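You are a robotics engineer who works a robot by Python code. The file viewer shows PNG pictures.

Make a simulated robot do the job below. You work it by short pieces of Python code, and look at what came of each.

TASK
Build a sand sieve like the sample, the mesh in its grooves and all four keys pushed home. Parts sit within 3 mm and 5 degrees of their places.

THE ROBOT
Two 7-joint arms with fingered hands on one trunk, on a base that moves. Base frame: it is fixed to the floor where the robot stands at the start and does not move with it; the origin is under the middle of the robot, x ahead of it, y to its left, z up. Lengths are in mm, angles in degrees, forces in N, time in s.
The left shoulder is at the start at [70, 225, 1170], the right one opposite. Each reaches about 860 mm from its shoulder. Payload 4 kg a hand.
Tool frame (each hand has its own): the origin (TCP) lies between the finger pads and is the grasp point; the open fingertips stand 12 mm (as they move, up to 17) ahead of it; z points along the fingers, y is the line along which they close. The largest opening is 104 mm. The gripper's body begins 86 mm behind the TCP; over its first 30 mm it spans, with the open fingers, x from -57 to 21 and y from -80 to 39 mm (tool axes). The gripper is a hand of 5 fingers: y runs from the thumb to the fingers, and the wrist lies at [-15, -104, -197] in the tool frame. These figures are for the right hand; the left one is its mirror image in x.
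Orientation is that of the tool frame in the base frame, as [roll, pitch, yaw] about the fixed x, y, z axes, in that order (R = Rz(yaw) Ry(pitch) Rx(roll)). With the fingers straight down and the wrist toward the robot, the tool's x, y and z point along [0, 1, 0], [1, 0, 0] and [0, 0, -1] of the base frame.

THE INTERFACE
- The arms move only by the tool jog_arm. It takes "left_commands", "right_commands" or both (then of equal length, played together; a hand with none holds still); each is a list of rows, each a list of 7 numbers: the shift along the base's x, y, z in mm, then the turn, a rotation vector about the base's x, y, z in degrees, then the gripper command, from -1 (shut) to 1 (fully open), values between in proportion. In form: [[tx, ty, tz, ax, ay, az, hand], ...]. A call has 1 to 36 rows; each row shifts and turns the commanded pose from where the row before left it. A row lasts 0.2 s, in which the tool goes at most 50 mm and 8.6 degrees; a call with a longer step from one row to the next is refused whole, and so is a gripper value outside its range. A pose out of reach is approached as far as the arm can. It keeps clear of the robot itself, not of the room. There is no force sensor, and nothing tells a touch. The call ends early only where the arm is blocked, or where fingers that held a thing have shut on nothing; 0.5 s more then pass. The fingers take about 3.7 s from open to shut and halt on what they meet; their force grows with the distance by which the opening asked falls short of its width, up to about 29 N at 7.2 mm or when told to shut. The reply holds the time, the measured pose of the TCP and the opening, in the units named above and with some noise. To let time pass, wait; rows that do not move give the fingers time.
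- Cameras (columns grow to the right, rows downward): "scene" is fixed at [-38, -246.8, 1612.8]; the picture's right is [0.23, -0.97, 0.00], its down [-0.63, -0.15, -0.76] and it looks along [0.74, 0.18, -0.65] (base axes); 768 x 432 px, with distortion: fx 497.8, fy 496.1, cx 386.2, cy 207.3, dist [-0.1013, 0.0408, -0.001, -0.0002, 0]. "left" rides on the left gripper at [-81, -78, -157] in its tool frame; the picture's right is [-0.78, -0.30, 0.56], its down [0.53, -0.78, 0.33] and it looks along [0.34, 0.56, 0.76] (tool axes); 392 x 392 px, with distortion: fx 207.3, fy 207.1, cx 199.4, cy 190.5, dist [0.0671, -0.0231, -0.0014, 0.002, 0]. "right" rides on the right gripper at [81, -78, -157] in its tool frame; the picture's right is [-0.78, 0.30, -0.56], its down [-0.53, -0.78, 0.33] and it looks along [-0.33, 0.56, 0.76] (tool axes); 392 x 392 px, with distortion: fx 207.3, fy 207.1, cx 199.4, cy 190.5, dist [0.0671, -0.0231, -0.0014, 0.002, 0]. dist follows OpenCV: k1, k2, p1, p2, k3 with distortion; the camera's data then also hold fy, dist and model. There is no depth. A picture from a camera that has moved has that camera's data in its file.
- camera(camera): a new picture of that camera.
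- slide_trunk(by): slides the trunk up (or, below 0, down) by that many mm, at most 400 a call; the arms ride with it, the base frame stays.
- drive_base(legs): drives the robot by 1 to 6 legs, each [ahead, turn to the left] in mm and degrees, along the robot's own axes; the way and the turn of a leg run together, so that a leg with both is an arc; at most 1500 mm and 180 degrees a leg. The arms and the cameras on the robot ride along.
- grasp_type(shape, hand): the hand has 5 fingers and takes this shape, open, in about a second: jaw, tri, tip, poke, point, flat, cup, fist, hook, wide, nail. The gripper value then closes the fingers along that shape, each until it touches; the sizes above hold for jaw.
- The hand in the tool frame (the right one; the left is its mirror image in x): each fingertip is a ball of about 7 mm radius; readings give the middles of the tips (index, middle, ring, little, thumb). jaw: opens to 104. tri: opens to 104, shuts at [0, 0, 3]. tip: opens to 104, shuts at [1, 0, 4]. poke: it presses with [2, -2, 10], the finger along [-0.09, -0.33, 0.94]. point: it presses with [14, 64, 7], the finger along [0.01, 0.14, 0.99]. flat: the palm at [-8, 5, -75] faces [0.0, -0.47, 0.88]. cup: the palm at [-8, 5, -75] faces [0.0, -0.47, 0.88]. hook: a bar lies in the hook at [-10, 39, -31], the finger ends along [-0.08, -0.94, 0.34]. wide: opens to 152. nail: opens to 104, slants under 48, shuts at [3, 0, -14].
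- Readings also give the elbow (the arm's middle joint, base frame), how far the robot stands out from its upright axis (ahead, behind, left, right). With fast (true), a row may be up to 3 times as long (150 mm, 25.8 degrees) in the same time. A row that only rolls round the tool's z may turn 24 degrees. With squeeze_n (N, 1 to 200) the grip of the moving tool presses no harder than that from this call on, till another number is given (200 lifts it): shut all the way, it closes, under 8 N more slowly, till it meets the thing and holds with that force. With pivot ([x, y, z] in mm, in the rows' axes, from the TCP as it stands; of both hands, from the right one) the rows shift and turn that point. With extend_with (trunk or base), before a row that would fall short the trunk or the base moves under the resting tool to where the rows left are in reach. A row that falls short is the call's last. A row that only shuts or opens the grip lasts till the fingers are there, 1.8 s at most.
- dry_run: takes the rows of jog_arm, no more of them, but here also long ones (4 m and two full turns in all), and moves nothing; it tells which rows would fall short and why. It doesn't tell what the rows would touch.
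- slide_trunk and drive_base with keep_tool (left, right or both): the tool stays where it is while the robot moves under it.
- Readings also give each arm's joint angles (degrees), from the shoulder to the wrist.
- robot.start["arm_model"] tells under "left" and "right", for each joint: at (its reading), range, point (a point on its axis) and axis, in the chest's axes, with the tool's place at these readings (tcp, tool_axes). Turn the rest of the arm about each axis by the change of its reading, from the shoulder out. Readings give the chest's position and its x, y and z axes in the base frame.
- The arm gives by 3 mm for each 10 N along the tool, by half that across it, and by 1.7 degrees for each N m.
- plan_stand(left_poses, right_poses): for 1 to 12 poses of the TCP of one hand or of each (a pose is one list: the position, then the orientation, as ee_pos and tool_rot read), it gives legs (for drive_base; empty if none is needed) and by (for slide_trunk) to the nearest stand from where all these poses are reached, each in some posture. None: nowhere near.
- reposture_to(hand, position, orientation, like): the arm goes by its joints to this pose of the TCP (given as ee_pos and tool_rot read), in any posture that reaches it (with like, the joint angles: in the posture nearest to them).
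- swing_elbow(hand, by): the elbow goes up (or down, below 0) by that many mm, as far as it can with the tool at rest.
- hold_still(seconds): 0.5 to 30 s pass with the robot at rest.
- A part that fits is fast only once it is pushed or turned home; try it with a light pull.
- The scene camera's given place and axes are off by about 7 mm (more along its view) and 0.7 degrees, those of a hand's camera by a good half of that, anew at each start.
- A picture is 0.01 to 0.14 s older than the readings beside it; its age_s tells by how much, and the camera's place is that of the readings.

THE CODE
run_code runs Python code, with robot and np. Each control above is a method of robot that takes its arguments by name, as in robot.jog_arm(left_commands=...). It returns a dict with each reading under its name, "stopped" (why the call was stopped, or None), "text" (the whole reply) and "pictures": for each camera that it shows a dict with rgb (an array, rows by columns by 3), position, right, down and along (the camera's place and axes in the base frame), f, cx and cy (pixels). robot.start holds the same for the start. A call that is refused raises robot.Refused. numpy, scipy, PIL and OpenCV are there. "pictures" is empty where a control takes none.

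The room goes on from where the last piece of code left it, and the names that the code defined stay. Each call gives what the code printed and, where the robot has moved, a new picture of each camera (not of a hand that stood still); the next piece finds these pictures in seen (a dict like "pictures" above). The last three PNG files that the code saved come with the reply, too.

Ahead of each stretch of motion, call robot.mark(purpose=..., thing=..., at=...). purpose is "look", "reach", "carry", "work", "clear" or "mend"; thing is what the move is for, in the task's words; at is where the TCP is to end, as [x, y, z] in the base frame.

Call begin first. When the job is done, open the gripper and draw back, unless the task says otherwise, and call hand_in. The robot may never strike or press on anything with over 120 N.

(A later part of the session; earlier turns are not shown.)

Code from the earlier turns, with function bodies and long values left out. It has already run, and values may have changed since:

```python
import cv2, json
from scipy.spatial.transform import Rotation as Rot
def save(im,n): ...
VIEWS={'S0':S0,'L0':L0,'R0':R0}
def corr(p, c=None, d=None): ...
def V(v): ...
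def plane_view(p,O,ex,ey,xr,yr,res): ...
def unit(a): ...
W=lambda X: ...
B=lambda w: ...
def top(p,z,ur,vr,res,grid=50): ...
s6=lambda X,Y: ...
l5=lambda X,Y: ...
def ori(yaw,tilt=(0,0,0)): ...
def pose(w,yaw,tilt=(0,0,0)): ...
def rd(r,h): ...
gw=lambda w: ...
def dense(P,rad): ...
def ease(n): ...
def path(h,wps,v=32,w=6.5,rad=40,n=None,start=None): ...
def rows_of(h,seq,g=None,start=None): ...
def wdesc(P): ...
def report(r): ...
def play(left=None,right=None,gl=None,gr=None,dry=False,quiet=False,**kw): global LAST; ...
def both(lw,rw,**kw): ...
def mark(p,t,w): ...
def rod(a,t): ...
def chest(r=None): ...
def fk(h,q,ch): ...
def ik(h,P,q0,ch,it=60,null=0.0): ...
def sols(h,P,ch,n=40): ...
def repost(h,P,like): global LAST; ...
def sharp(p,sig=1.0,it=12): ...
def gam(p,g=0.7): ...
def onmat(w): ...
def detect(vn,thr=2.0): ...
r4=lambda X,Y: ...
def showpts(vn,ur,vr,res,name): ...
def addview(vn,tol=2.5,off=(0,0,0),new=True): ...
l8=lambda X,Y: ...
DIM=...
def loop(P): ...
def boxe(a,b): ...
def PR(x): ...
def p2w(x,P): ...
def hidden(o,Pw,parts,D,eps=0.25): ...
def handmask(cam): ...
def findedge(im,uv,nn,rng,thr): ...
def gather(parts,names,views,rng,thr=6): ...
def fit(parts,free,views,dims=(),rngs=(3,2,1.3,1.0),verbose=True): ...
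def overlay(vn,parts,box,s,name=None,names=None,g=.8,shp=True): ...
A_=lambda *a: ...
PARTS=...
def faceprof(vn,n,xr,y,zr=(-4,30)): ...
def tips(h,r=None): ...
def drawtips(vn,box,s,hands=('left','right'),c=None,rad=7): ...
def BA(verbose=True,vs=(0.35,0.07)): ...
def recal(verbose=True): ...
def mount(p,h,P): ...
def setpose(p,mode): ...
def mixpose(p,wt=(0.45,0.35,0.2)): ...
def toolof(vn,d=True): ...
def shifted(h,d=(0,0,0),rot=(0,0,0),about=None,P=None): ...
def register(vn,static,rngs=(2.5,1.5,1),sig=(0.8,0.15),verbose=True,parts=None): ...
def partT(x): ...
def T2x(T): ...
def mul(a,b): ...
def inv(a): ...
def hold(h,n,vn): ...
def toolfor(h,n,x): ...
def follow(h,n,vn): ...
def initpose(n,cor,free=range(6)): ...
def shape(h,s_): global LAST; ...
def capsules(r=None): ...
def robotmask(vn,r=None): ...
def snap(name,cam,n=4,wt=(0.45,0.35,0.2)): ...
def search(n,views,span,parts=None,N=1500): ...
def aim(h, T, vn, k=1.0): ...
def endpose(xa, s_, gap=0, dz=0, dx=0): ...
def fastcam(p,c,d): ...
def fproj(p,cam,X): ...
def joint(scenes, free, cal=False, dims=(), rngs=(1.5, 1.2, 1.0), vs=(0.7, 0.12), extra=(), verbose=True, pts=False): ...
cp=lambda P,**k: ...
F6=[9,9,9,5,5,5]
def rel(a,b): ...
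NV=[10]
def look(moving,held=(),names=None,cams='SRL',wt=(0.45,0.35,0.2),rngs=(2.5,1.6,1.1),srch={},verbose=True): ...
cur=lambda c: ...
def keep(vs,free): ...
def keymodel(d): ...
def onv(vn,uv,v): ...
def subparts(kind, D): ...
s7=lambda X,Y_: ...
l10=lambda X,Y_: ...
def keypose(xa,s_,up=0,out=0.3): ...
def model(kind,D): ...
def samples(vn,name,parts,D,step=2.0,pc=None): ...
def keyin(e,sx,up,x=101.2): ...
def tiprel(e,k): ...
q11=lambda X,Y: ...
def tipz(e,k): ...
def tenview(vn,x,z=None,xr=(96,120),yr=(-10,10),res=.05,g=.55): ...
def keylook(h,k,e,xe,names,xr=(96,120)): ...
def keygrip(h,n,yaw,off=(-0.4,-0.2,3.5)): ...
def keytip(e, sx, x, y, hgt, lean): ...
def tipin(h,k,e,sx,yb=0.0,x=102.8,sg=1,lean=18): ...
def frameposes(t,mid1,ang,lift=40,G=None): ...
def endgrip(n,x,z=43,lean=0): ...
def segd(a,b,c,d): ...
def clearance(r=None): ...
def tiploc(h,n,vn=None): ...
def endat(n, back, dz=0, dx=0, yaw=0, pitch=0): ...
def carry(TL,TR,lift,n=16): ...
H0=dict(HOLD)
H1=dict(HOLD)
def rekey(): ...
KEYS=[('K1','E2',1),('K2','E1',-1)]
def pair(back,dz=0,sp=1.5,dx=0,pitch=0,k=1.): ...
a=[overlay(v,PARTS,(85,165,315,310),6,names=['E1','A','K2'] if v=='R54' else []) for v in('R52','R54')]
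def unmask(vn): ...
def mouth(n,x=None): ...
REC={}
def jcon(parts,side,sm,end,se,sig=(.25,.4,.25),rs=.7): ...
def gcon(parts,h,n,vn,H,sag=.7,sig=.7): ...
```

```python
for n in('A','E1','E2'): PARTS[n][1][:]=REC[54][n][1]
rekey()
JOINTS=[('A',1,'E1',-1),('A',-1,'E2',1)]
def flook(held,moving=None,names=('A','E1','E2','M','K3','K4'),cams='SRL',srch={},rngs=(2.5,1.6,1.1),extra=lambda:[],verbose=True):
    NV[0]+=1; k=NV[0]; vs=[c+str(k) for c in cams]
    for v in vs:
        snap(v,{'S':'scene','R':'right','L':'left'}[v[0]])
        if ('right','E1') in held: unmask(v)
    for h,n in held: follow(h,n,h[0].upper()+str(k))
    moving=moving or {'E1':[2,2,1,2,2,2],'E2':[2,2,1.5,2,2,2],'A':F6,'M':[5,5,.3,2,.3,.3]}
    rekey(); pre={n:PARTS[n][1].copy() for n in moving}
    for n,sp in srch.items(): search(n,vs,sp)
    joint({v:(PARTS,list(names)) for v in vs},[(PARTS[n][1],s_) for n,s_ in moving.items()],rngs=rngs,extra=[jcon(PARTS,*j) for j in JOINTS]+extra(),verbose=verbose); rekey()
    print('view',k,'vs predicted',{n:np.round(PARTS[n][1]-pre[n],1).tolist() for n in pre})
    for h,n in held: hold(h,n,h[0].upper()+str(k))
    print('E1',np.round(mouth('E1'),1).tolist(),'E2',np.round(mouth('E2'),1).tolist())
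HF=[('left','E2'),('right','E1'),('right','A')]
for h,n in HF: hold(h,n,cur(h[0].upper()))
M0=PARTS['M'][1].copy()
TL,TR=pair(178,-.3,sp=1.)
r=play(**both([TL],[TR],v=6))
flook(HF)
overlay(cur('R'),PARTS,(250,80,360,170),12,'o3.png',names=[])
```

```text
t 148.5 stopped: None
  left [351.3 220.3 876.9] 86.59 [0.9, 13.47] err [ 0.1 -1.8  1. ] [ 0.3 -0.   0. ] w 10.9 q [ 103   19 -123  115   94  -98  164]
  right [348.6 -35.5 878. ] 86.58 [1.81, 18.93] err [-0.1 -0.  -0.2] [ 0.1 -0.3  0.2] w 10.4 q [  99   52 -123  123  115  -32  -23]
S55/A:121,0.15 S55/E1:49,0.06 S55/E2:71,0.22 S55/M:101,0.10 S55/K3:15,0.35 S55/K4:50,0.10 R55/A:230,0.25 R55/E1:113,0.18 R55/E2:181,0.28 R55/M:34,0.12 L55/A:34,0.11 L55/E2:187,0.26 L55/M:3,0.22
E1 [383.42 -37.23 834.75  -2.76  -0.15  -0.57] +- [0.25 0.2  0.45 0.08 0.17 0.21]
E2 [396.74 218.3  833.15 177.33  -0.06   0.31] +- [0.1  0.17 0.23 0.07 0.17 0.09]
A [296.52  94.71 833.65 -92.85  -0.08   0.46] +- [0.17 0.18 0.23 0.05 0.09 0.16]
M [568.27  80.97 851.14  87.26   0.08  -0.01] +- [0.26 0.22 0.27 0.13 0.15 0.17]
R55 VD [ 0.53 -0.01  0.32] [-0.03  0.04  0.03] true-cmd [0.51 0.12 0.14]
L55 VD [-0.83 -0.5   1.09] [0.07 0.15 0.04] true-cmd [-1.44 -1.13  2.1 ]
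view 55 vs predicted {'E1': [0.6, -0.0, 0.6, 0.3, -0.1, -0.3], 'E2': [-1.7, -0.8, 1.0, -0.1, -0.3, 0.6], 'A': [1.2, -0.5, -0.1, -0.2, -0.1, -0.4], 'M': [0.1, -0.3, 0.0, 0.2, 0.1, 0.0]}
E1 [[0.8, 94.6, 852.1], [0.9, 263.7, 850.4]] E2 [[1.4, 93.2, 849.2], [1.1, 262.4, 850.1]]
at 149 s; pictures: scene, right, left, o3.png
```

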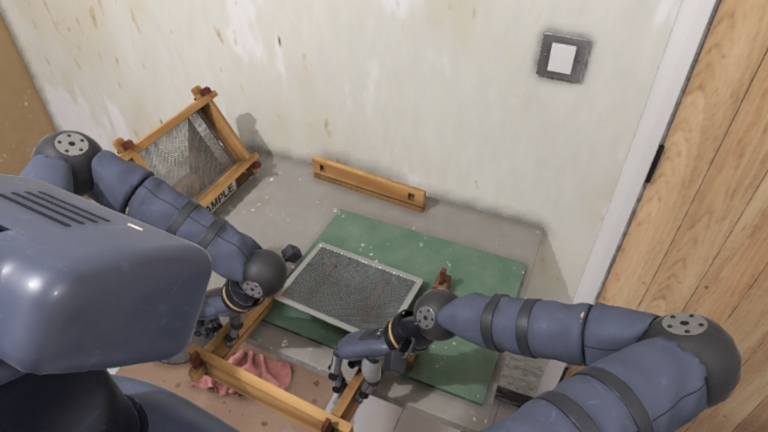

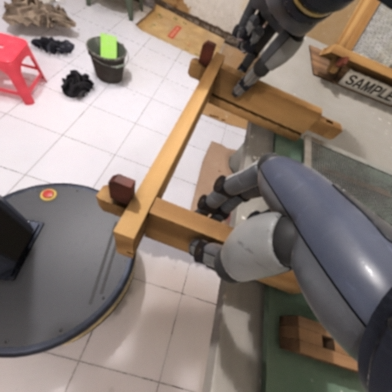

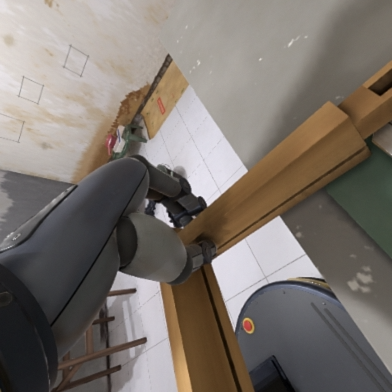

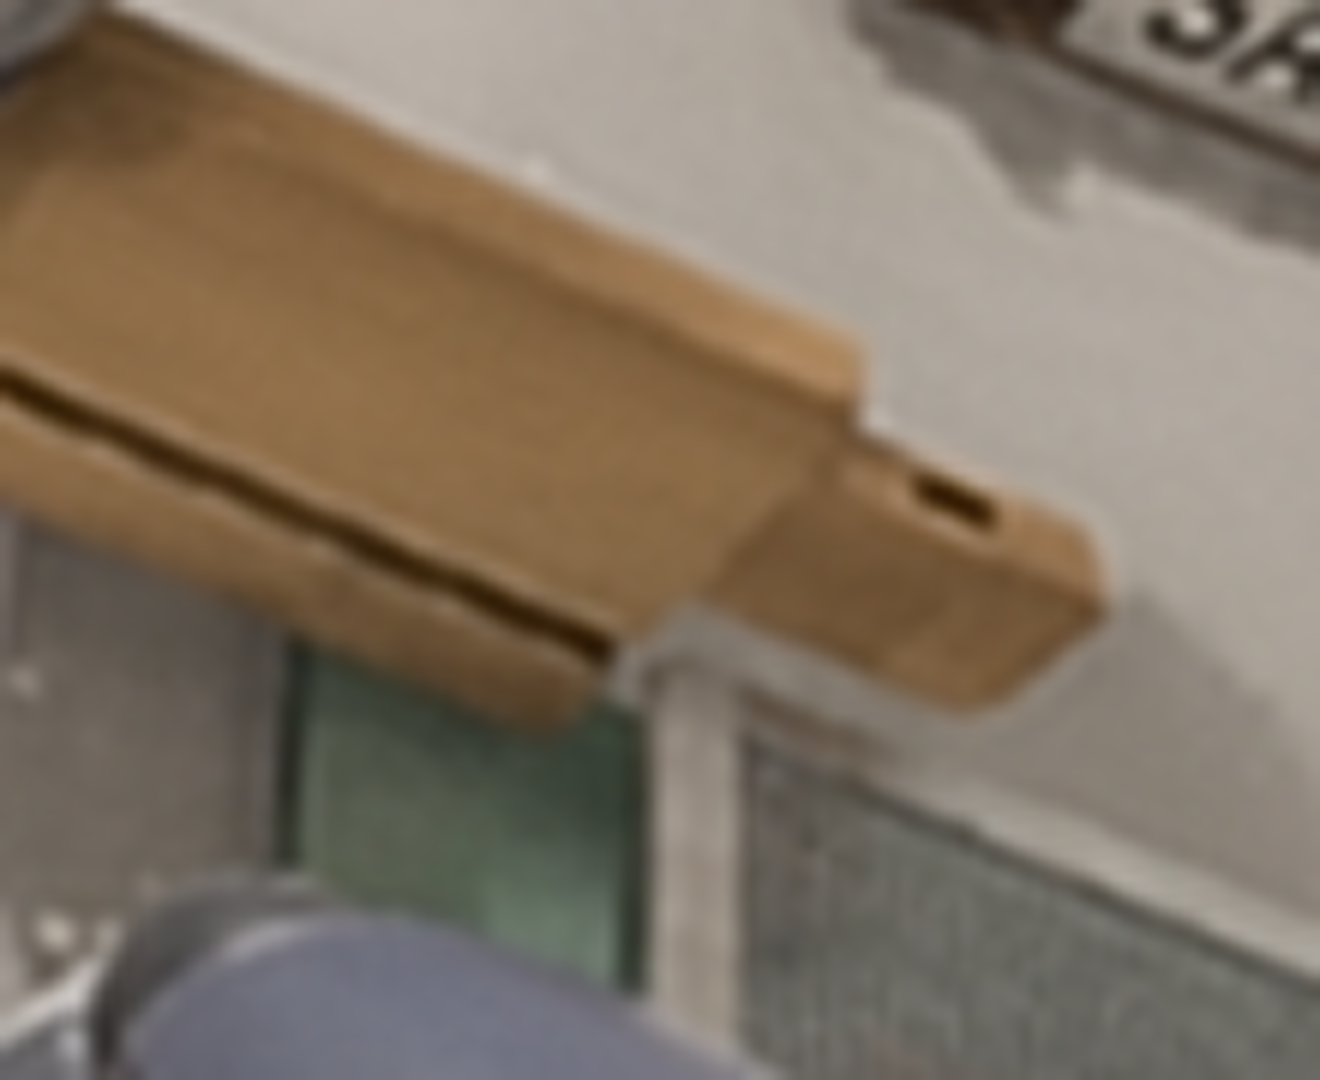

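```python
PARTS['M'][1][:]=(568.15,81.1,851.2,87.0,0,0); M0=PARTS['M'][1].copy()
fw=A_(np.cos(np.radians(-3)),np.sin(np.radians(-3)),0); lf=A_(-fw[1],fw[0],0); UP=A_(0,0,1)
def step(seq):
    # rows of (ahead, left dv, left dz, right dv, right dz)
    Ls=[shifted('left',fw*a+lf*b+UP*c,fw*np.degrees((c-e)/255)) for a,b,c,d,e in seq]; Rs=[shifted('right',fw*a+lf*d+UP*e,fw*np.degrees((c-e)/255)) for a,b,c,d,e in seq]
    return play(Ls,Rs)
r=step([(1,0,.6,-1,-2),(3,0,.6,-1,-2.2),(5.5,0,.8,-1,-2),(8,0,1,-1,-1.7),(12,0,.9,-1,-1.8),(17,0,.8,-1,-1.8)])
flook(HF)
a=overlay(cur('R'),PARTS,(250,80,360,170),8,names=[]); b=overlay(cur('L'),PARTS,(302,100,392,190),8,names=[]); save(np.hstack([a,b]),'o3.png'); print(PARTS['M'][1]-M0)
```

```text
t 150.2 stopped: None
  left [367.6 222.1 877.8] 86.84 [1.23, 13.45] err [-0.7  0.9  1.1] [ 0.1 -0.   0.2] w 10.7 q [ 103   18 -123  112   94  -99  162]
  right [366.  -37.9 877.3] 86.6 [2.3, 19.2] err [ 0.4 -0.5  0.9] [0.  0.  0.2] w 10.4 q [  96   53 -121  120  118  -34  -28]
S56/A:175,0.16 S56/E1:60,0.11 S56/E2:73,0.29 S56/M:101,0.10 S56/K4:45,0.12 R56/A:225,0.21 R56/E1:111,0.18 R56/E2:176,0.28 R56/M:36,0.09 L56/A:35,0.14 L56/E2:177,0.23 L56/M:10,0.05
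E1 [400.35 -39.21 833.4   -4.11   0.17  -0.68] +- [0.24 0.19 0.45 0.08 0.17 0.21]
E2 [413.34 218.73 833.16 177.57   0.11   0.27] +- [0.11 0.17 0.2  0.07 0.17 0.08]
A [313.22  94.88 832.95 -92.78   0.27   0.47] +- [0.16 0.15 0.21 0.04 0.08 0.16]
M [568.27  81.33 851.04  87.03  -0.08  -0.19] +- [0.24 0.2  0.26 0.13 0.15 0.16]
R56 VD [0.89 0.29 0.3 ] [-0.04  0.14  0.05] true-cmd [0.67 0.5  0.48]
L56 VD [-0.64 -0.45  0.42] [-0.04  0.13  0.05] true-cmd [-1.73 -0.25  1.3 ]
view 56 vs predicted {'E1': [0.3, -0.7, 0.3, -1.3, -0.2, -0.2], 'E2': [-1.2, -0.5, 0.5, 0.2, -0.2, 0.1], 'A': [-0.0, 1.4, -0.4, 0.1, -0.2, -0.1], 'M': [0.1, 0.2, -0.2, 0.0, -0.1, -0.2]}
E1 [[-3.1, 77.1, 850.9], [0.3, 246.2, 848.9]] E2 [[2.2, 77.2, 849.2], [0.6, 246.4, 850.1]]
[ 0.1  0.2 -0.2  0.  -0.1 -0.2]
at 150 s; pictures: scene, right, left, o3.png
```

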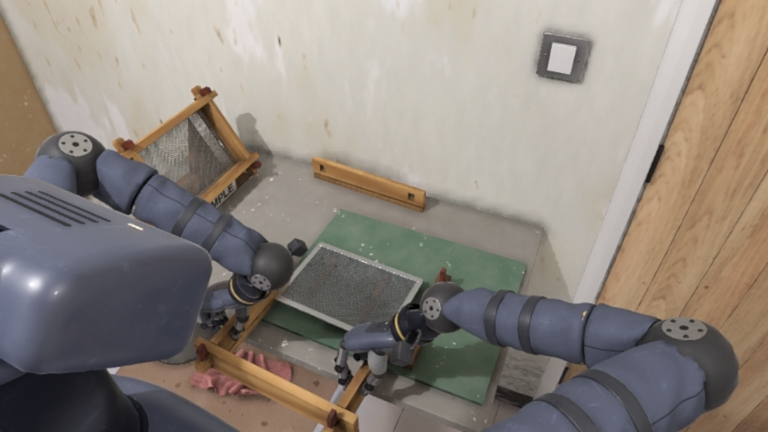

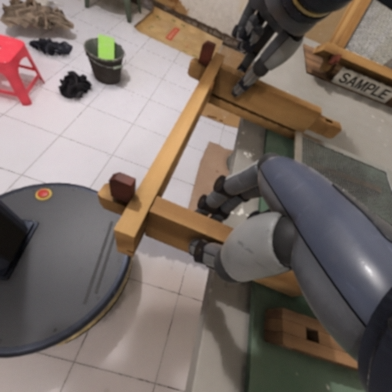

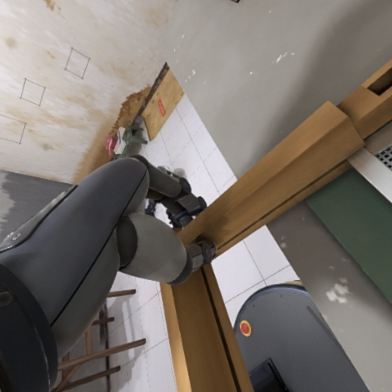

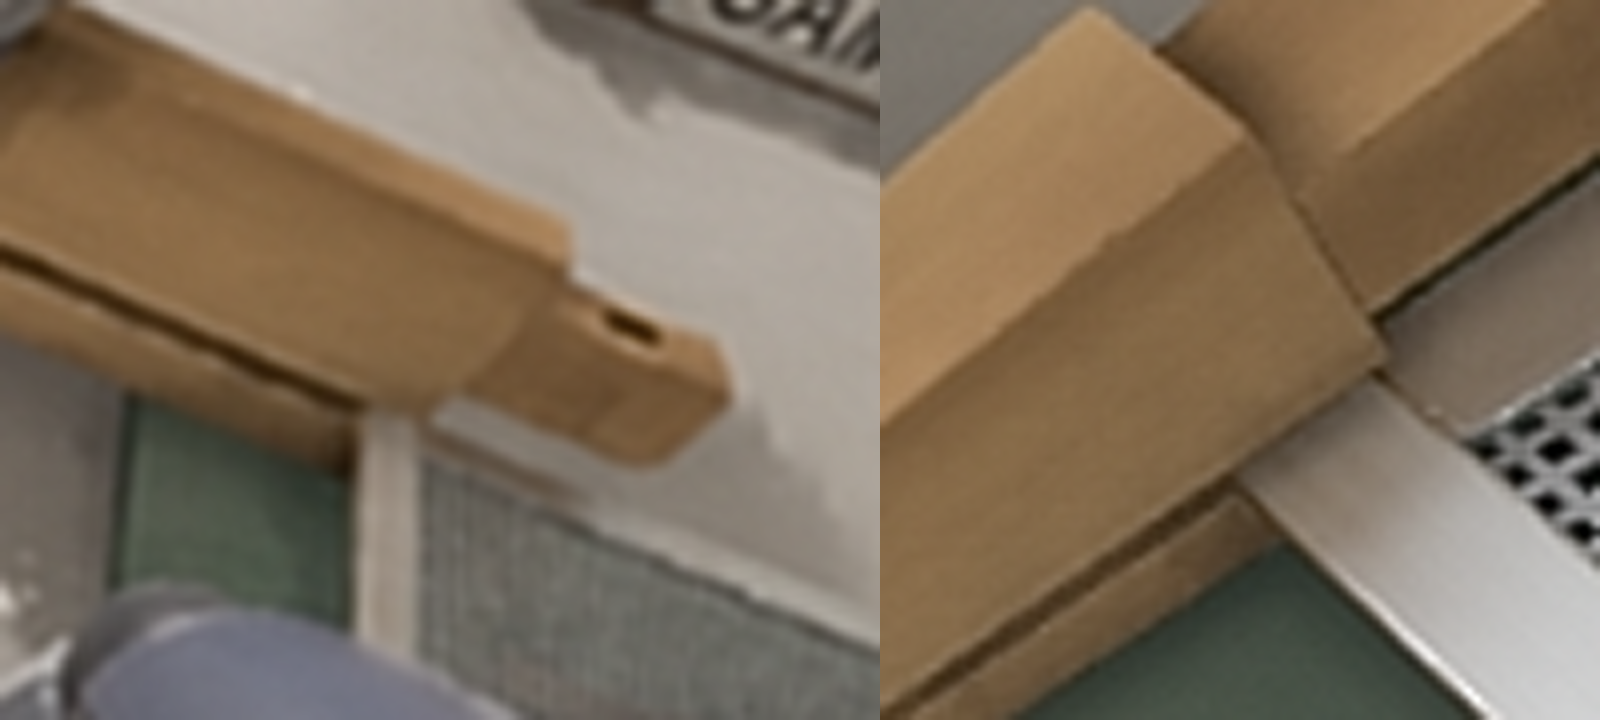

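```python
TL=shifted('left',fw*60+UP*.4-lf*.3); TR=shifted('right',fw*60+UP*.7+lf*.5,lf*.45)
r=play(**both([TL],[TR],v=12))
flook(HF)
a=overlay(cur('R'),PARTS,(230,70,340,160),8,names=[]); b=overlay(cur('L'),PARTS,(248,120,392,264),5,names=[]); save(np.hstack([a,b]),'o3.png'); print(PARTS['M'][1]-M0)
overlay(cur('S'),PARTS,(190,200,490,420),5,'o2.png')
```

```text
t 152.3 stopped: None
  left [427.2 216.5 878.5] 86.84 [1.23, 13.45] err [-1.  -1.3  1.4] [ 0.1 -0.   0.2] w 10.7 q [ 101   14 -122   98   93 -100  152]
  right [427.  -39.1 878.3] 86.6 [2.3, 19.2] err [1.4 0.9 1.2] [-0.  -0.4  0.2] w 11.0 q [  93   50 -115  107  126  -42  -38]
S57/A:202,0.13 S57/E1:82,0.16 S57/E2:60,0.33 S57/M:87,0.10 R57/A:234,0.27 R57/E1:116,0.15 R57/E2:157,0.24 R57/M:39,0.11 L57/A:32,0.09 L57/E2:155,0.24 L57/M:23,0.09
E1 [461.45 -42.24 835.28  -3.15   0.22  -0.76] +- [0.26 0.26 0.55 0.12 0.18 0.26]
E2 [472.92 213.25 833.85 177.06   0.29   0.77] +- [0.14 0.2  0.2  0.09 0.19 0.08]
A [373.14  90.1  834.51 -92.63   0.28   1.  ] +- [0.16 0.13 0.2  0.04 0.07 0.16]
M [569.11  80.9  850.84  87.42  -0.1   -0.19] +- [0.2  0.78 0.22 0.14 0.16 0.12]
R57 VD [ 0.73 -0.17 -0.08] [-0.07  0.    0.13] true-cmd [1.27 0.3  0.43]
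L57 VD [-0.54 -0.75  1.23] [-0.03  0.15  0.11] true-cmd [-1.57 -1.99  2.01]
view 57 vs predicted {'E1': [1.1, -0.5, 1.1, 1.0, -0.0, -0.1], 'E2': [-1.6, -1.3, 1.0, -0.5, 0.2, 0.6], 'A': [-0.1, -2.3, 0.5, 0.2, -0.1, 0.5], 'M': [0.8, -0.4, -0.2, 0.4, -0.0, -0.0]}
E1 [[-1.1, 17.6, 852.9], [0.6, 186.8, 850.7]] E2 [[-0.5, 17.2, 849.2], [0.6, 186.4, 851.5]]
[ 1.  -0.2 -0.4  0.4 -0.1 -0.2]
at 152 s; pictures: scene, right, left, o3.png, o2.png
```

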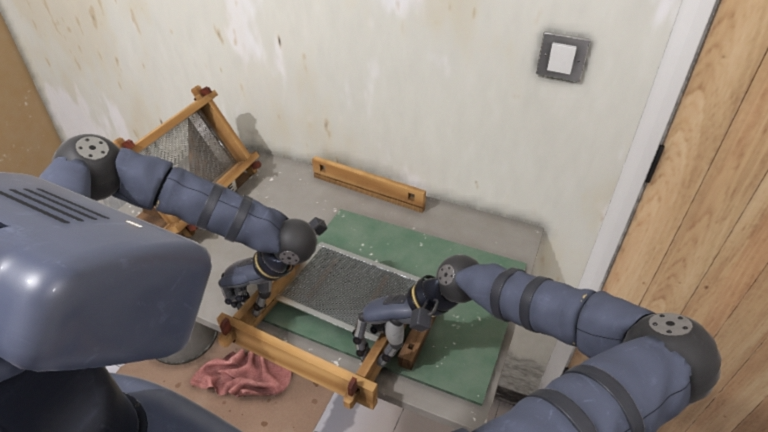

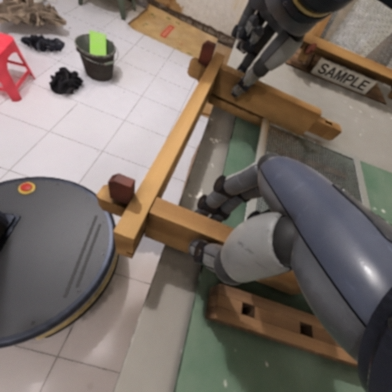

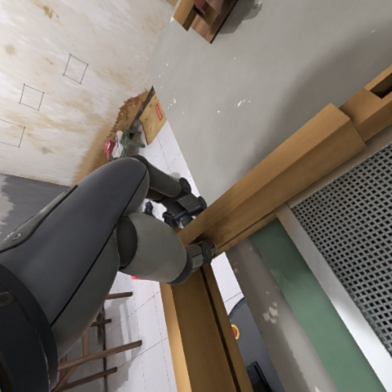

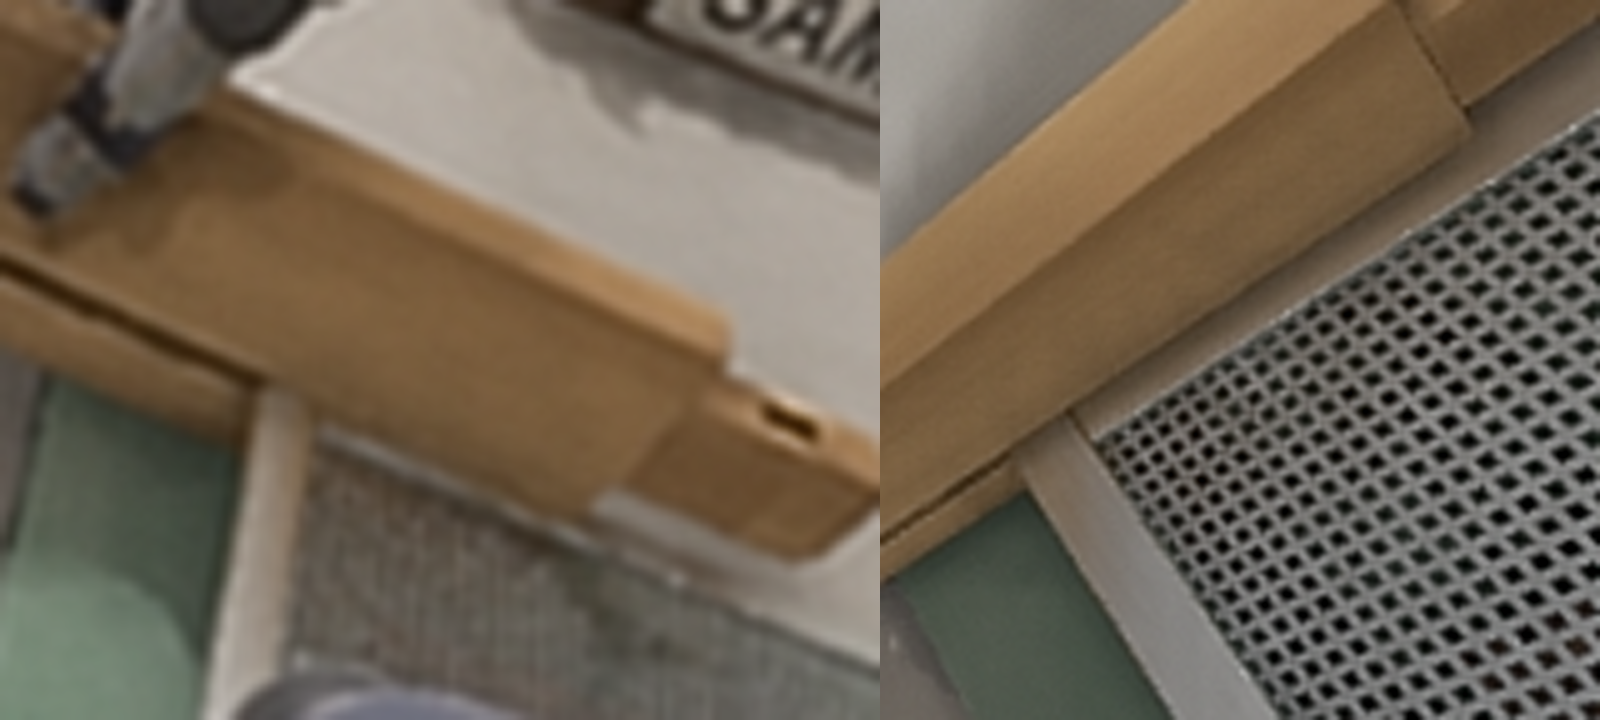

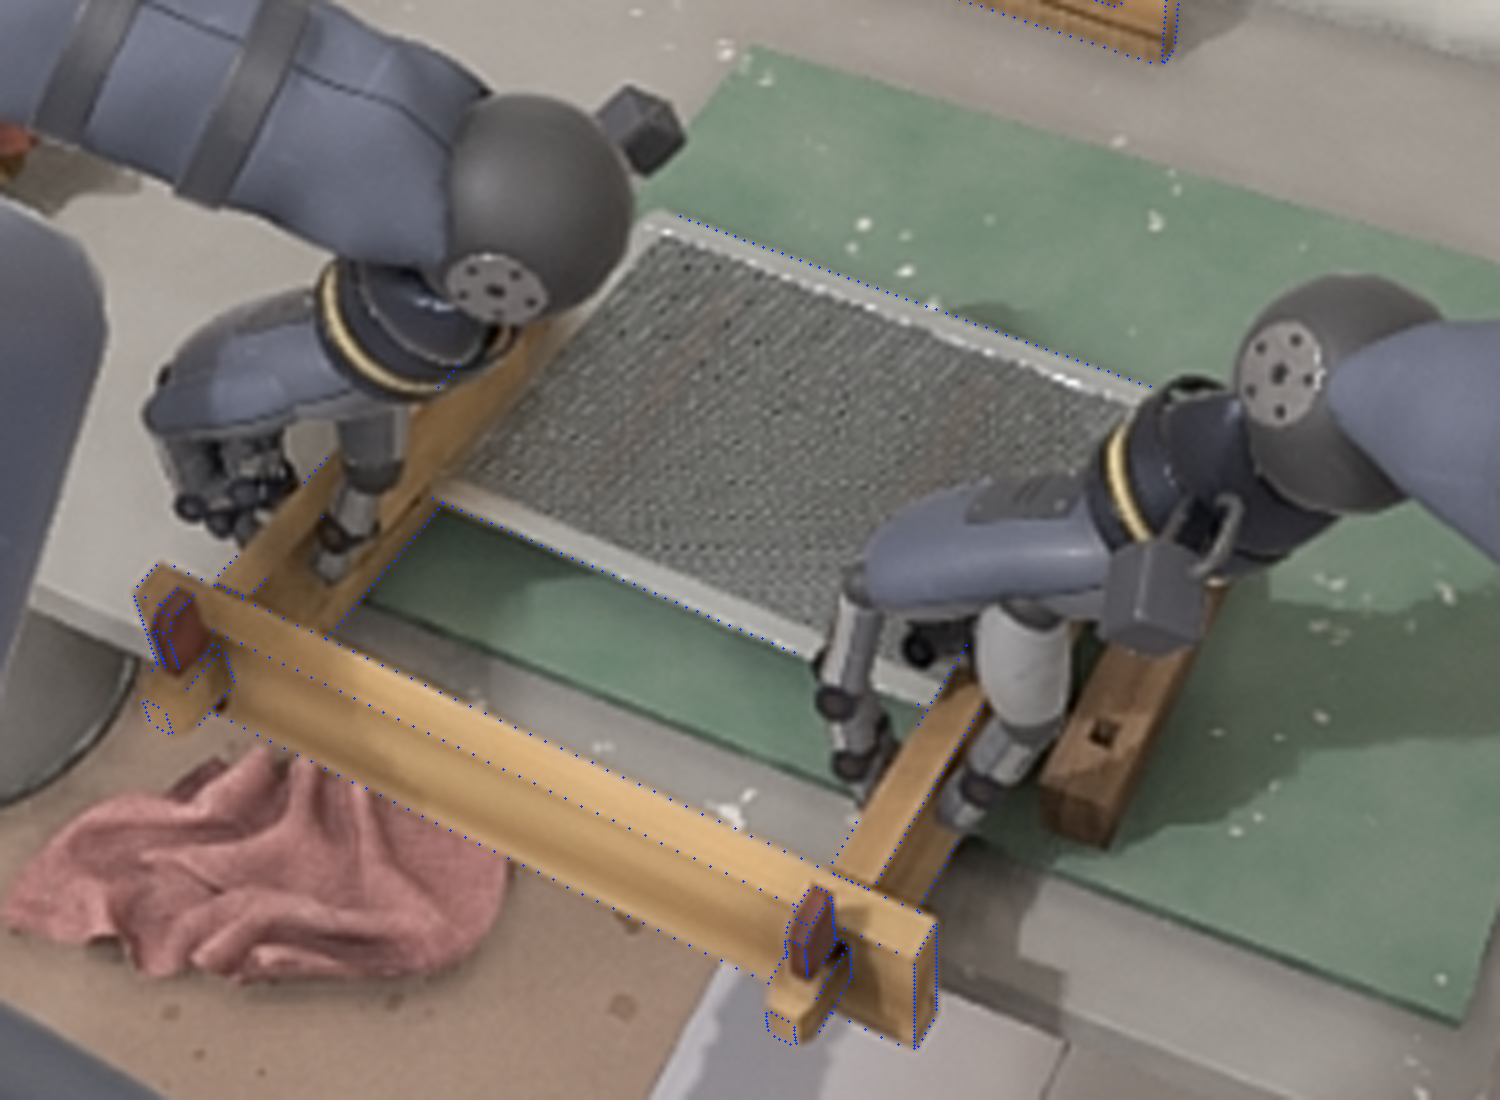

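```python
TL=shifted('left',fw*45+lf*.7-UP*.2); TR=shifted('right',fw*45-UP*.9-lf*.2,lf*.2)
d_=fw*22+lf*35
r=play(**both([TL,shifted('left',d_,P=TL)],[TR,shifted('right',d_,P=TR)],v=14,rad=15))
PARTS['M'][1][:3]+=lf*35+fw*8
flook(HF,srch={'M':[8,1,.2,.5,.2,.2]})
a=overlay(cur('R'),PARTS,(200,60,310,150),8,names=[]); b=overlay(cur('L'),PARTS,(170,170,314,314),5,names=[]); save(np.hstack([a,b]),'o3.png'); print(PARTS['M'][1]-M0)
overlay(cur('S'),PARTS,(190,200,490,420),5,'o2.png')
```

```text
t 154.5 stopped: None
  left [494.5 249.3 879.4] 86.84 [1.23, 13.45] err [-2.4 -0.6  2.5] [ 0.1 -0.   0.2] w 10.7 q [ 100   13 -123   83   91  -98  138]
  right [496.2  -9.4 875.5] 86.56 [2.53, 19.69] err [ 1.9 -0.7 -0.7] [ 0.2 -0.1  0.1] w 11.0 q [  90   40 -110   89  134  -49  -45]
S58/A:201,0.16 S58/E1:76,0.13 S58/E2:52,0.25 S58/M:96,0.14 S58/K3:33,0.23 S58/K4:19,0.30 R58/A:231,0.16 R58/E1:100,0.12 R58/E2:157,0.27 R58/M:68,0.11 R58/K3:45,0.24 L58/A:33,0.08 L58/E2:149,0.23 L58/M:43,0.13
E1 [530.99 -12.28 833.66  -5.4    0.77  -1.5 ] +- [0.27 0.34 0.59 0.14 0.22 0.28]
E2 [541.62 247.23 834.42 177.18   0.75   0.18] +- [0.15 0.22 0.19 0.08 0.21 0.08]
A [442.9  123.75 832.91 -92.41   0.72  -0.05] +- [0.17 0.13 0.22 0.04 0.08 0.15]
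M [591.2  110.25 850.56  85.26   0.3   -0.34] +- [0.21 0.24 0.22 0.13 0.16 0.14]
R58 VD [ 0.98  0.13 -1.18] [0.05 0.05 0.09] true-cmd [ 1.86  0.33 -1.4 ]
L58 VD [-0.56 -0.24  0.93] [0.05 0.07 0.18] true-cmd [-2.09 -0.74  2.51]
view 58 vs predicted {'E1': [1.2, -1.0, 0.2, -2.0, 0.3, -1.1], 'E2': [-0.7, 0.2, 1.3, 0.2, 0.4, -0.4], 'A': [0.9, 2.4, -0.8, 0.4, 0.2, -1.4], 'M': [12.3, -5.2, -0.3, -2.2, 0.4, -0.2]}
E1 [[-0.6, -34.3, 852.3], [1.4, 134.9, 848.1]] E2 [[7.3, -23.9, 850.6], [1.6, 145.2, 851.2]]
[23.1 29.2 -0.6 -1.7  0.3 -0.3]
at 155 s; pictures: scene, right, left, o3.png, o2.png
```

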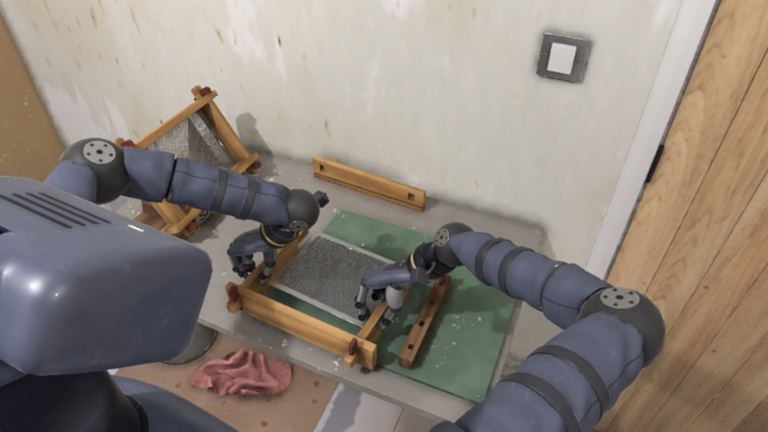

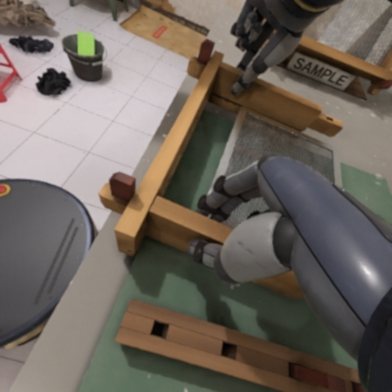

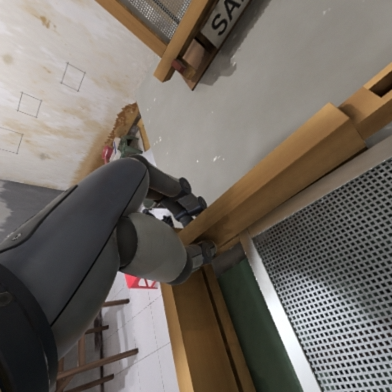

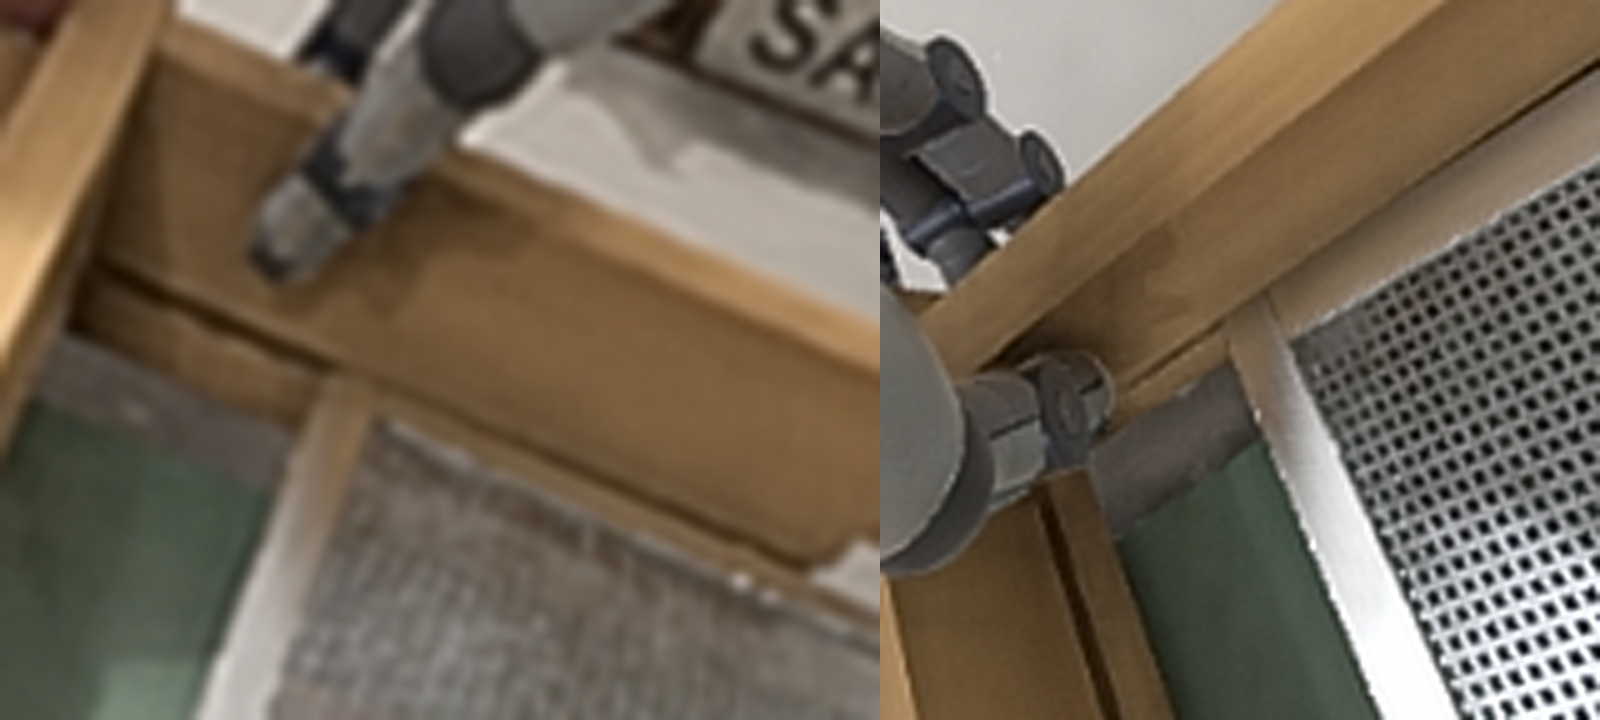

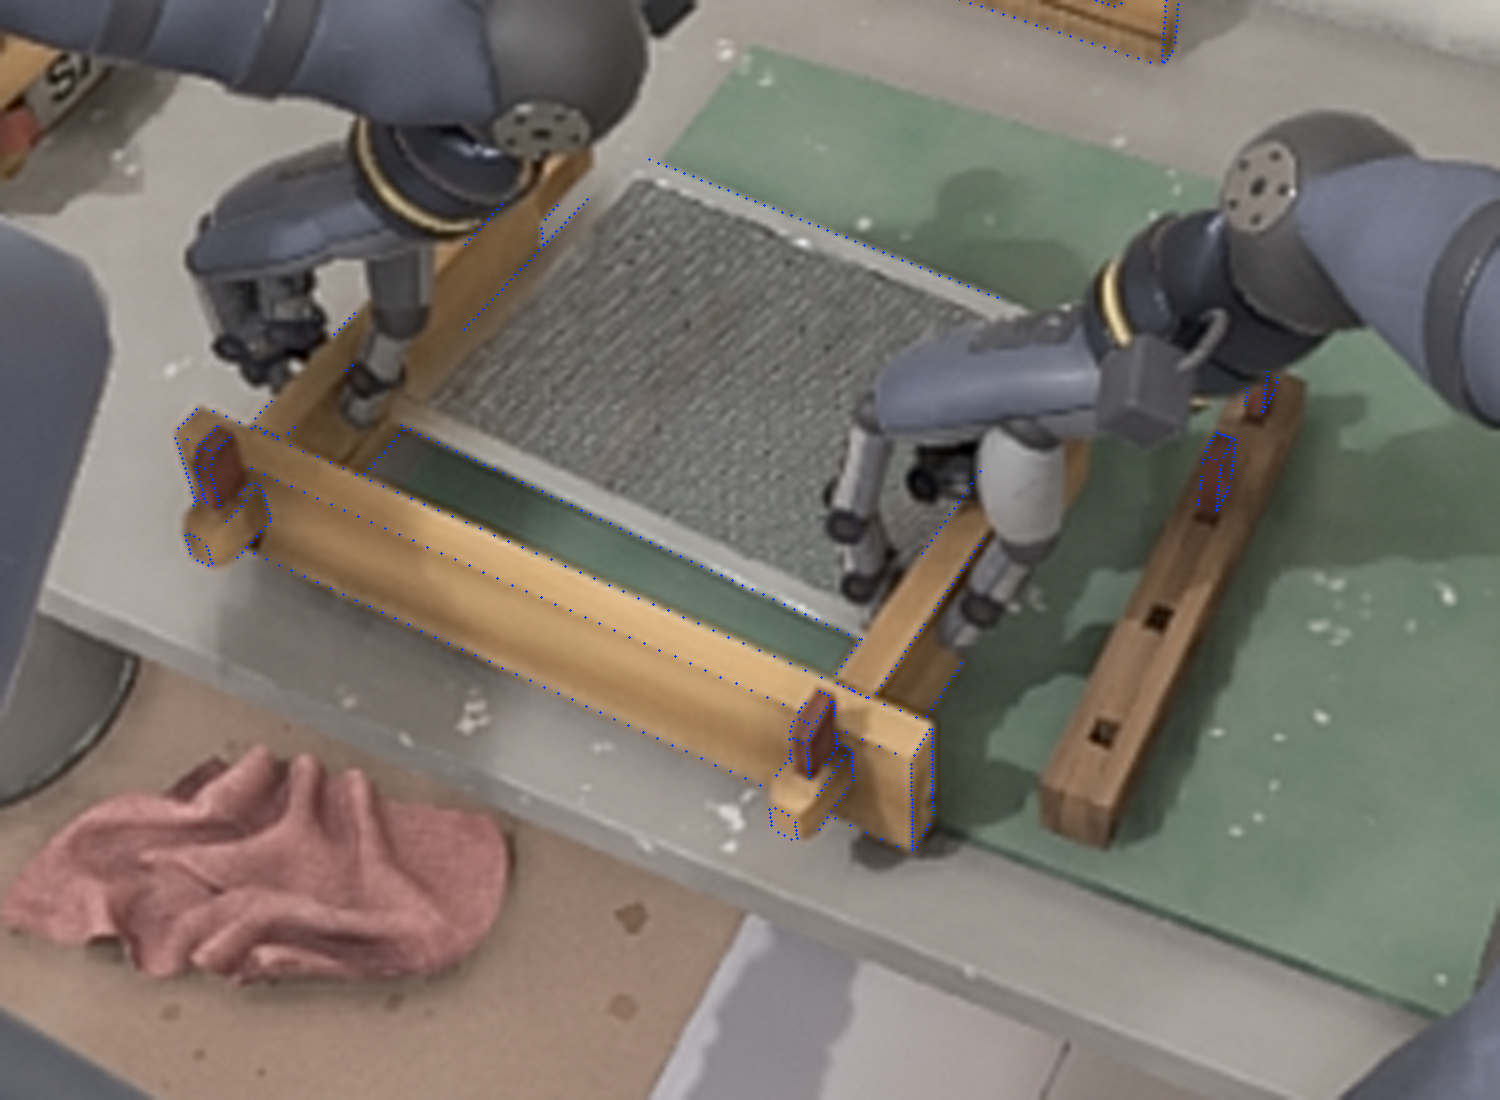

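```python
M0=PARTS['M'][1].copy()
TL=shifted('left',-UP*.6); TR=shifted('right',UP*1.2+lf*2.6,lf*1.3+UP*1.5)
Ls=path('left',[TL],n=2)+path('left',[shifted('left',fw*38,P=TL)],start=TL,n=5); Rs=path('right',[TR],n=2)+path('right',[shifted('right',fw*38,P=TR)],start=TR,n=5)
r=play(Ls,Rs)
PARTS['M'][1][:4]+=(4,3,0,1.5)
flook(HF,srch={'M':[8,2,.2,1,.2,.2]})
a=overlay(cur('R'),PARTS,(200,60,310,150),8,names=[]); b=overlay(cur('L'),PARTS,(170,170,314,314),5,names=[]); save(np.hstack([a,b]),'o3.png'); print(PARTS['M'][1]-M0)
overlay(cur('S'),PARTS,(190,200,490,420),5,'o2.png')
```

```text
t 156.5 stopped: None
  left [533.5 247.4 878.1] 86.84 [1.23, 13.45] err [-1.4 -0.5  1.8] [ 0.1 -0.   0.2] w 11.5 q [  98    9 -123   71   90  -98  131]
  right [534.7  -6.9 877.3] 87.78 [1.97, 21.14] err [ 2.3  1.2 -0.1] [ 0.  -0.  -0.1] w 10.9 q [  87   35 -106   76  137  -58  -50]
S59/A:190,0.18 S59/E1:77,0.20 S59/E2:47,0.24 S59/M:39,0.10 S59/K3:50,0.27 S59/K4:28,0.14 R59/A:227,0.20 R59/E1:99,0.16 R59/E2:150,0.27 R59/M:60,0.14 R59/K3:99,0.48 L59/A:35,0.09 L59/E2:129,0.25 L59/M:25,0.07
E1 [569.   -10.41 835.55  -3.04   0.17  -1.02] +- [0.27 0.3  0.58 0.13 0.21 0.29]
E2 [579.11 245.14 832.98 177.11   0.85   0.52] +- [0.15 0.22 0.18 0.08 0.22 0.08]
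A [480.41 121.53 833.72 -92.32   0.05   0.38] +- [0.15 0.13 0.19 0.04 0.07 0.16]
M [606.17 113.49 850.85  87.48  -0.21  -0.91] +- [0.22 0.32 0.22 0.15 0.17 0.18]
R59 VD [ 0.74  0.7  -0.87] [-0.13  0.03  0.01] true-cmd [ 1.83  1.19 -1.2 ]
L59 VD [-1.37 -0.32  0.78] [-0.04  0.1   0.05] true-cmd [-2.67 -0.68  1.9 ]
view 59 vs predicted {'E1': [1.5, 0.0, 0.2, 1.0, -0.5, -0.8], 'E2': [-1.6, -0.5, 0.6, 0.1, 0.1, 0.4], 'A': [4.0, -2.0, -2.6, -1.2, -0.5, -0.9], 'M': [11.0, 0.2, 0.3, 0.7, -0.5, -0.6]}
E1 [[1.5, -52.6, 853.5], [3.0, 116.5, 850.6]] E2 [[1.8, -51.9, 848.7], [2.9, 117.3, 850.3]]
[15.   3.2  0.3  2.2 -0.5 -0.6]
at 156 s; pictures: scene, right, left, o3.png, o2.png
```

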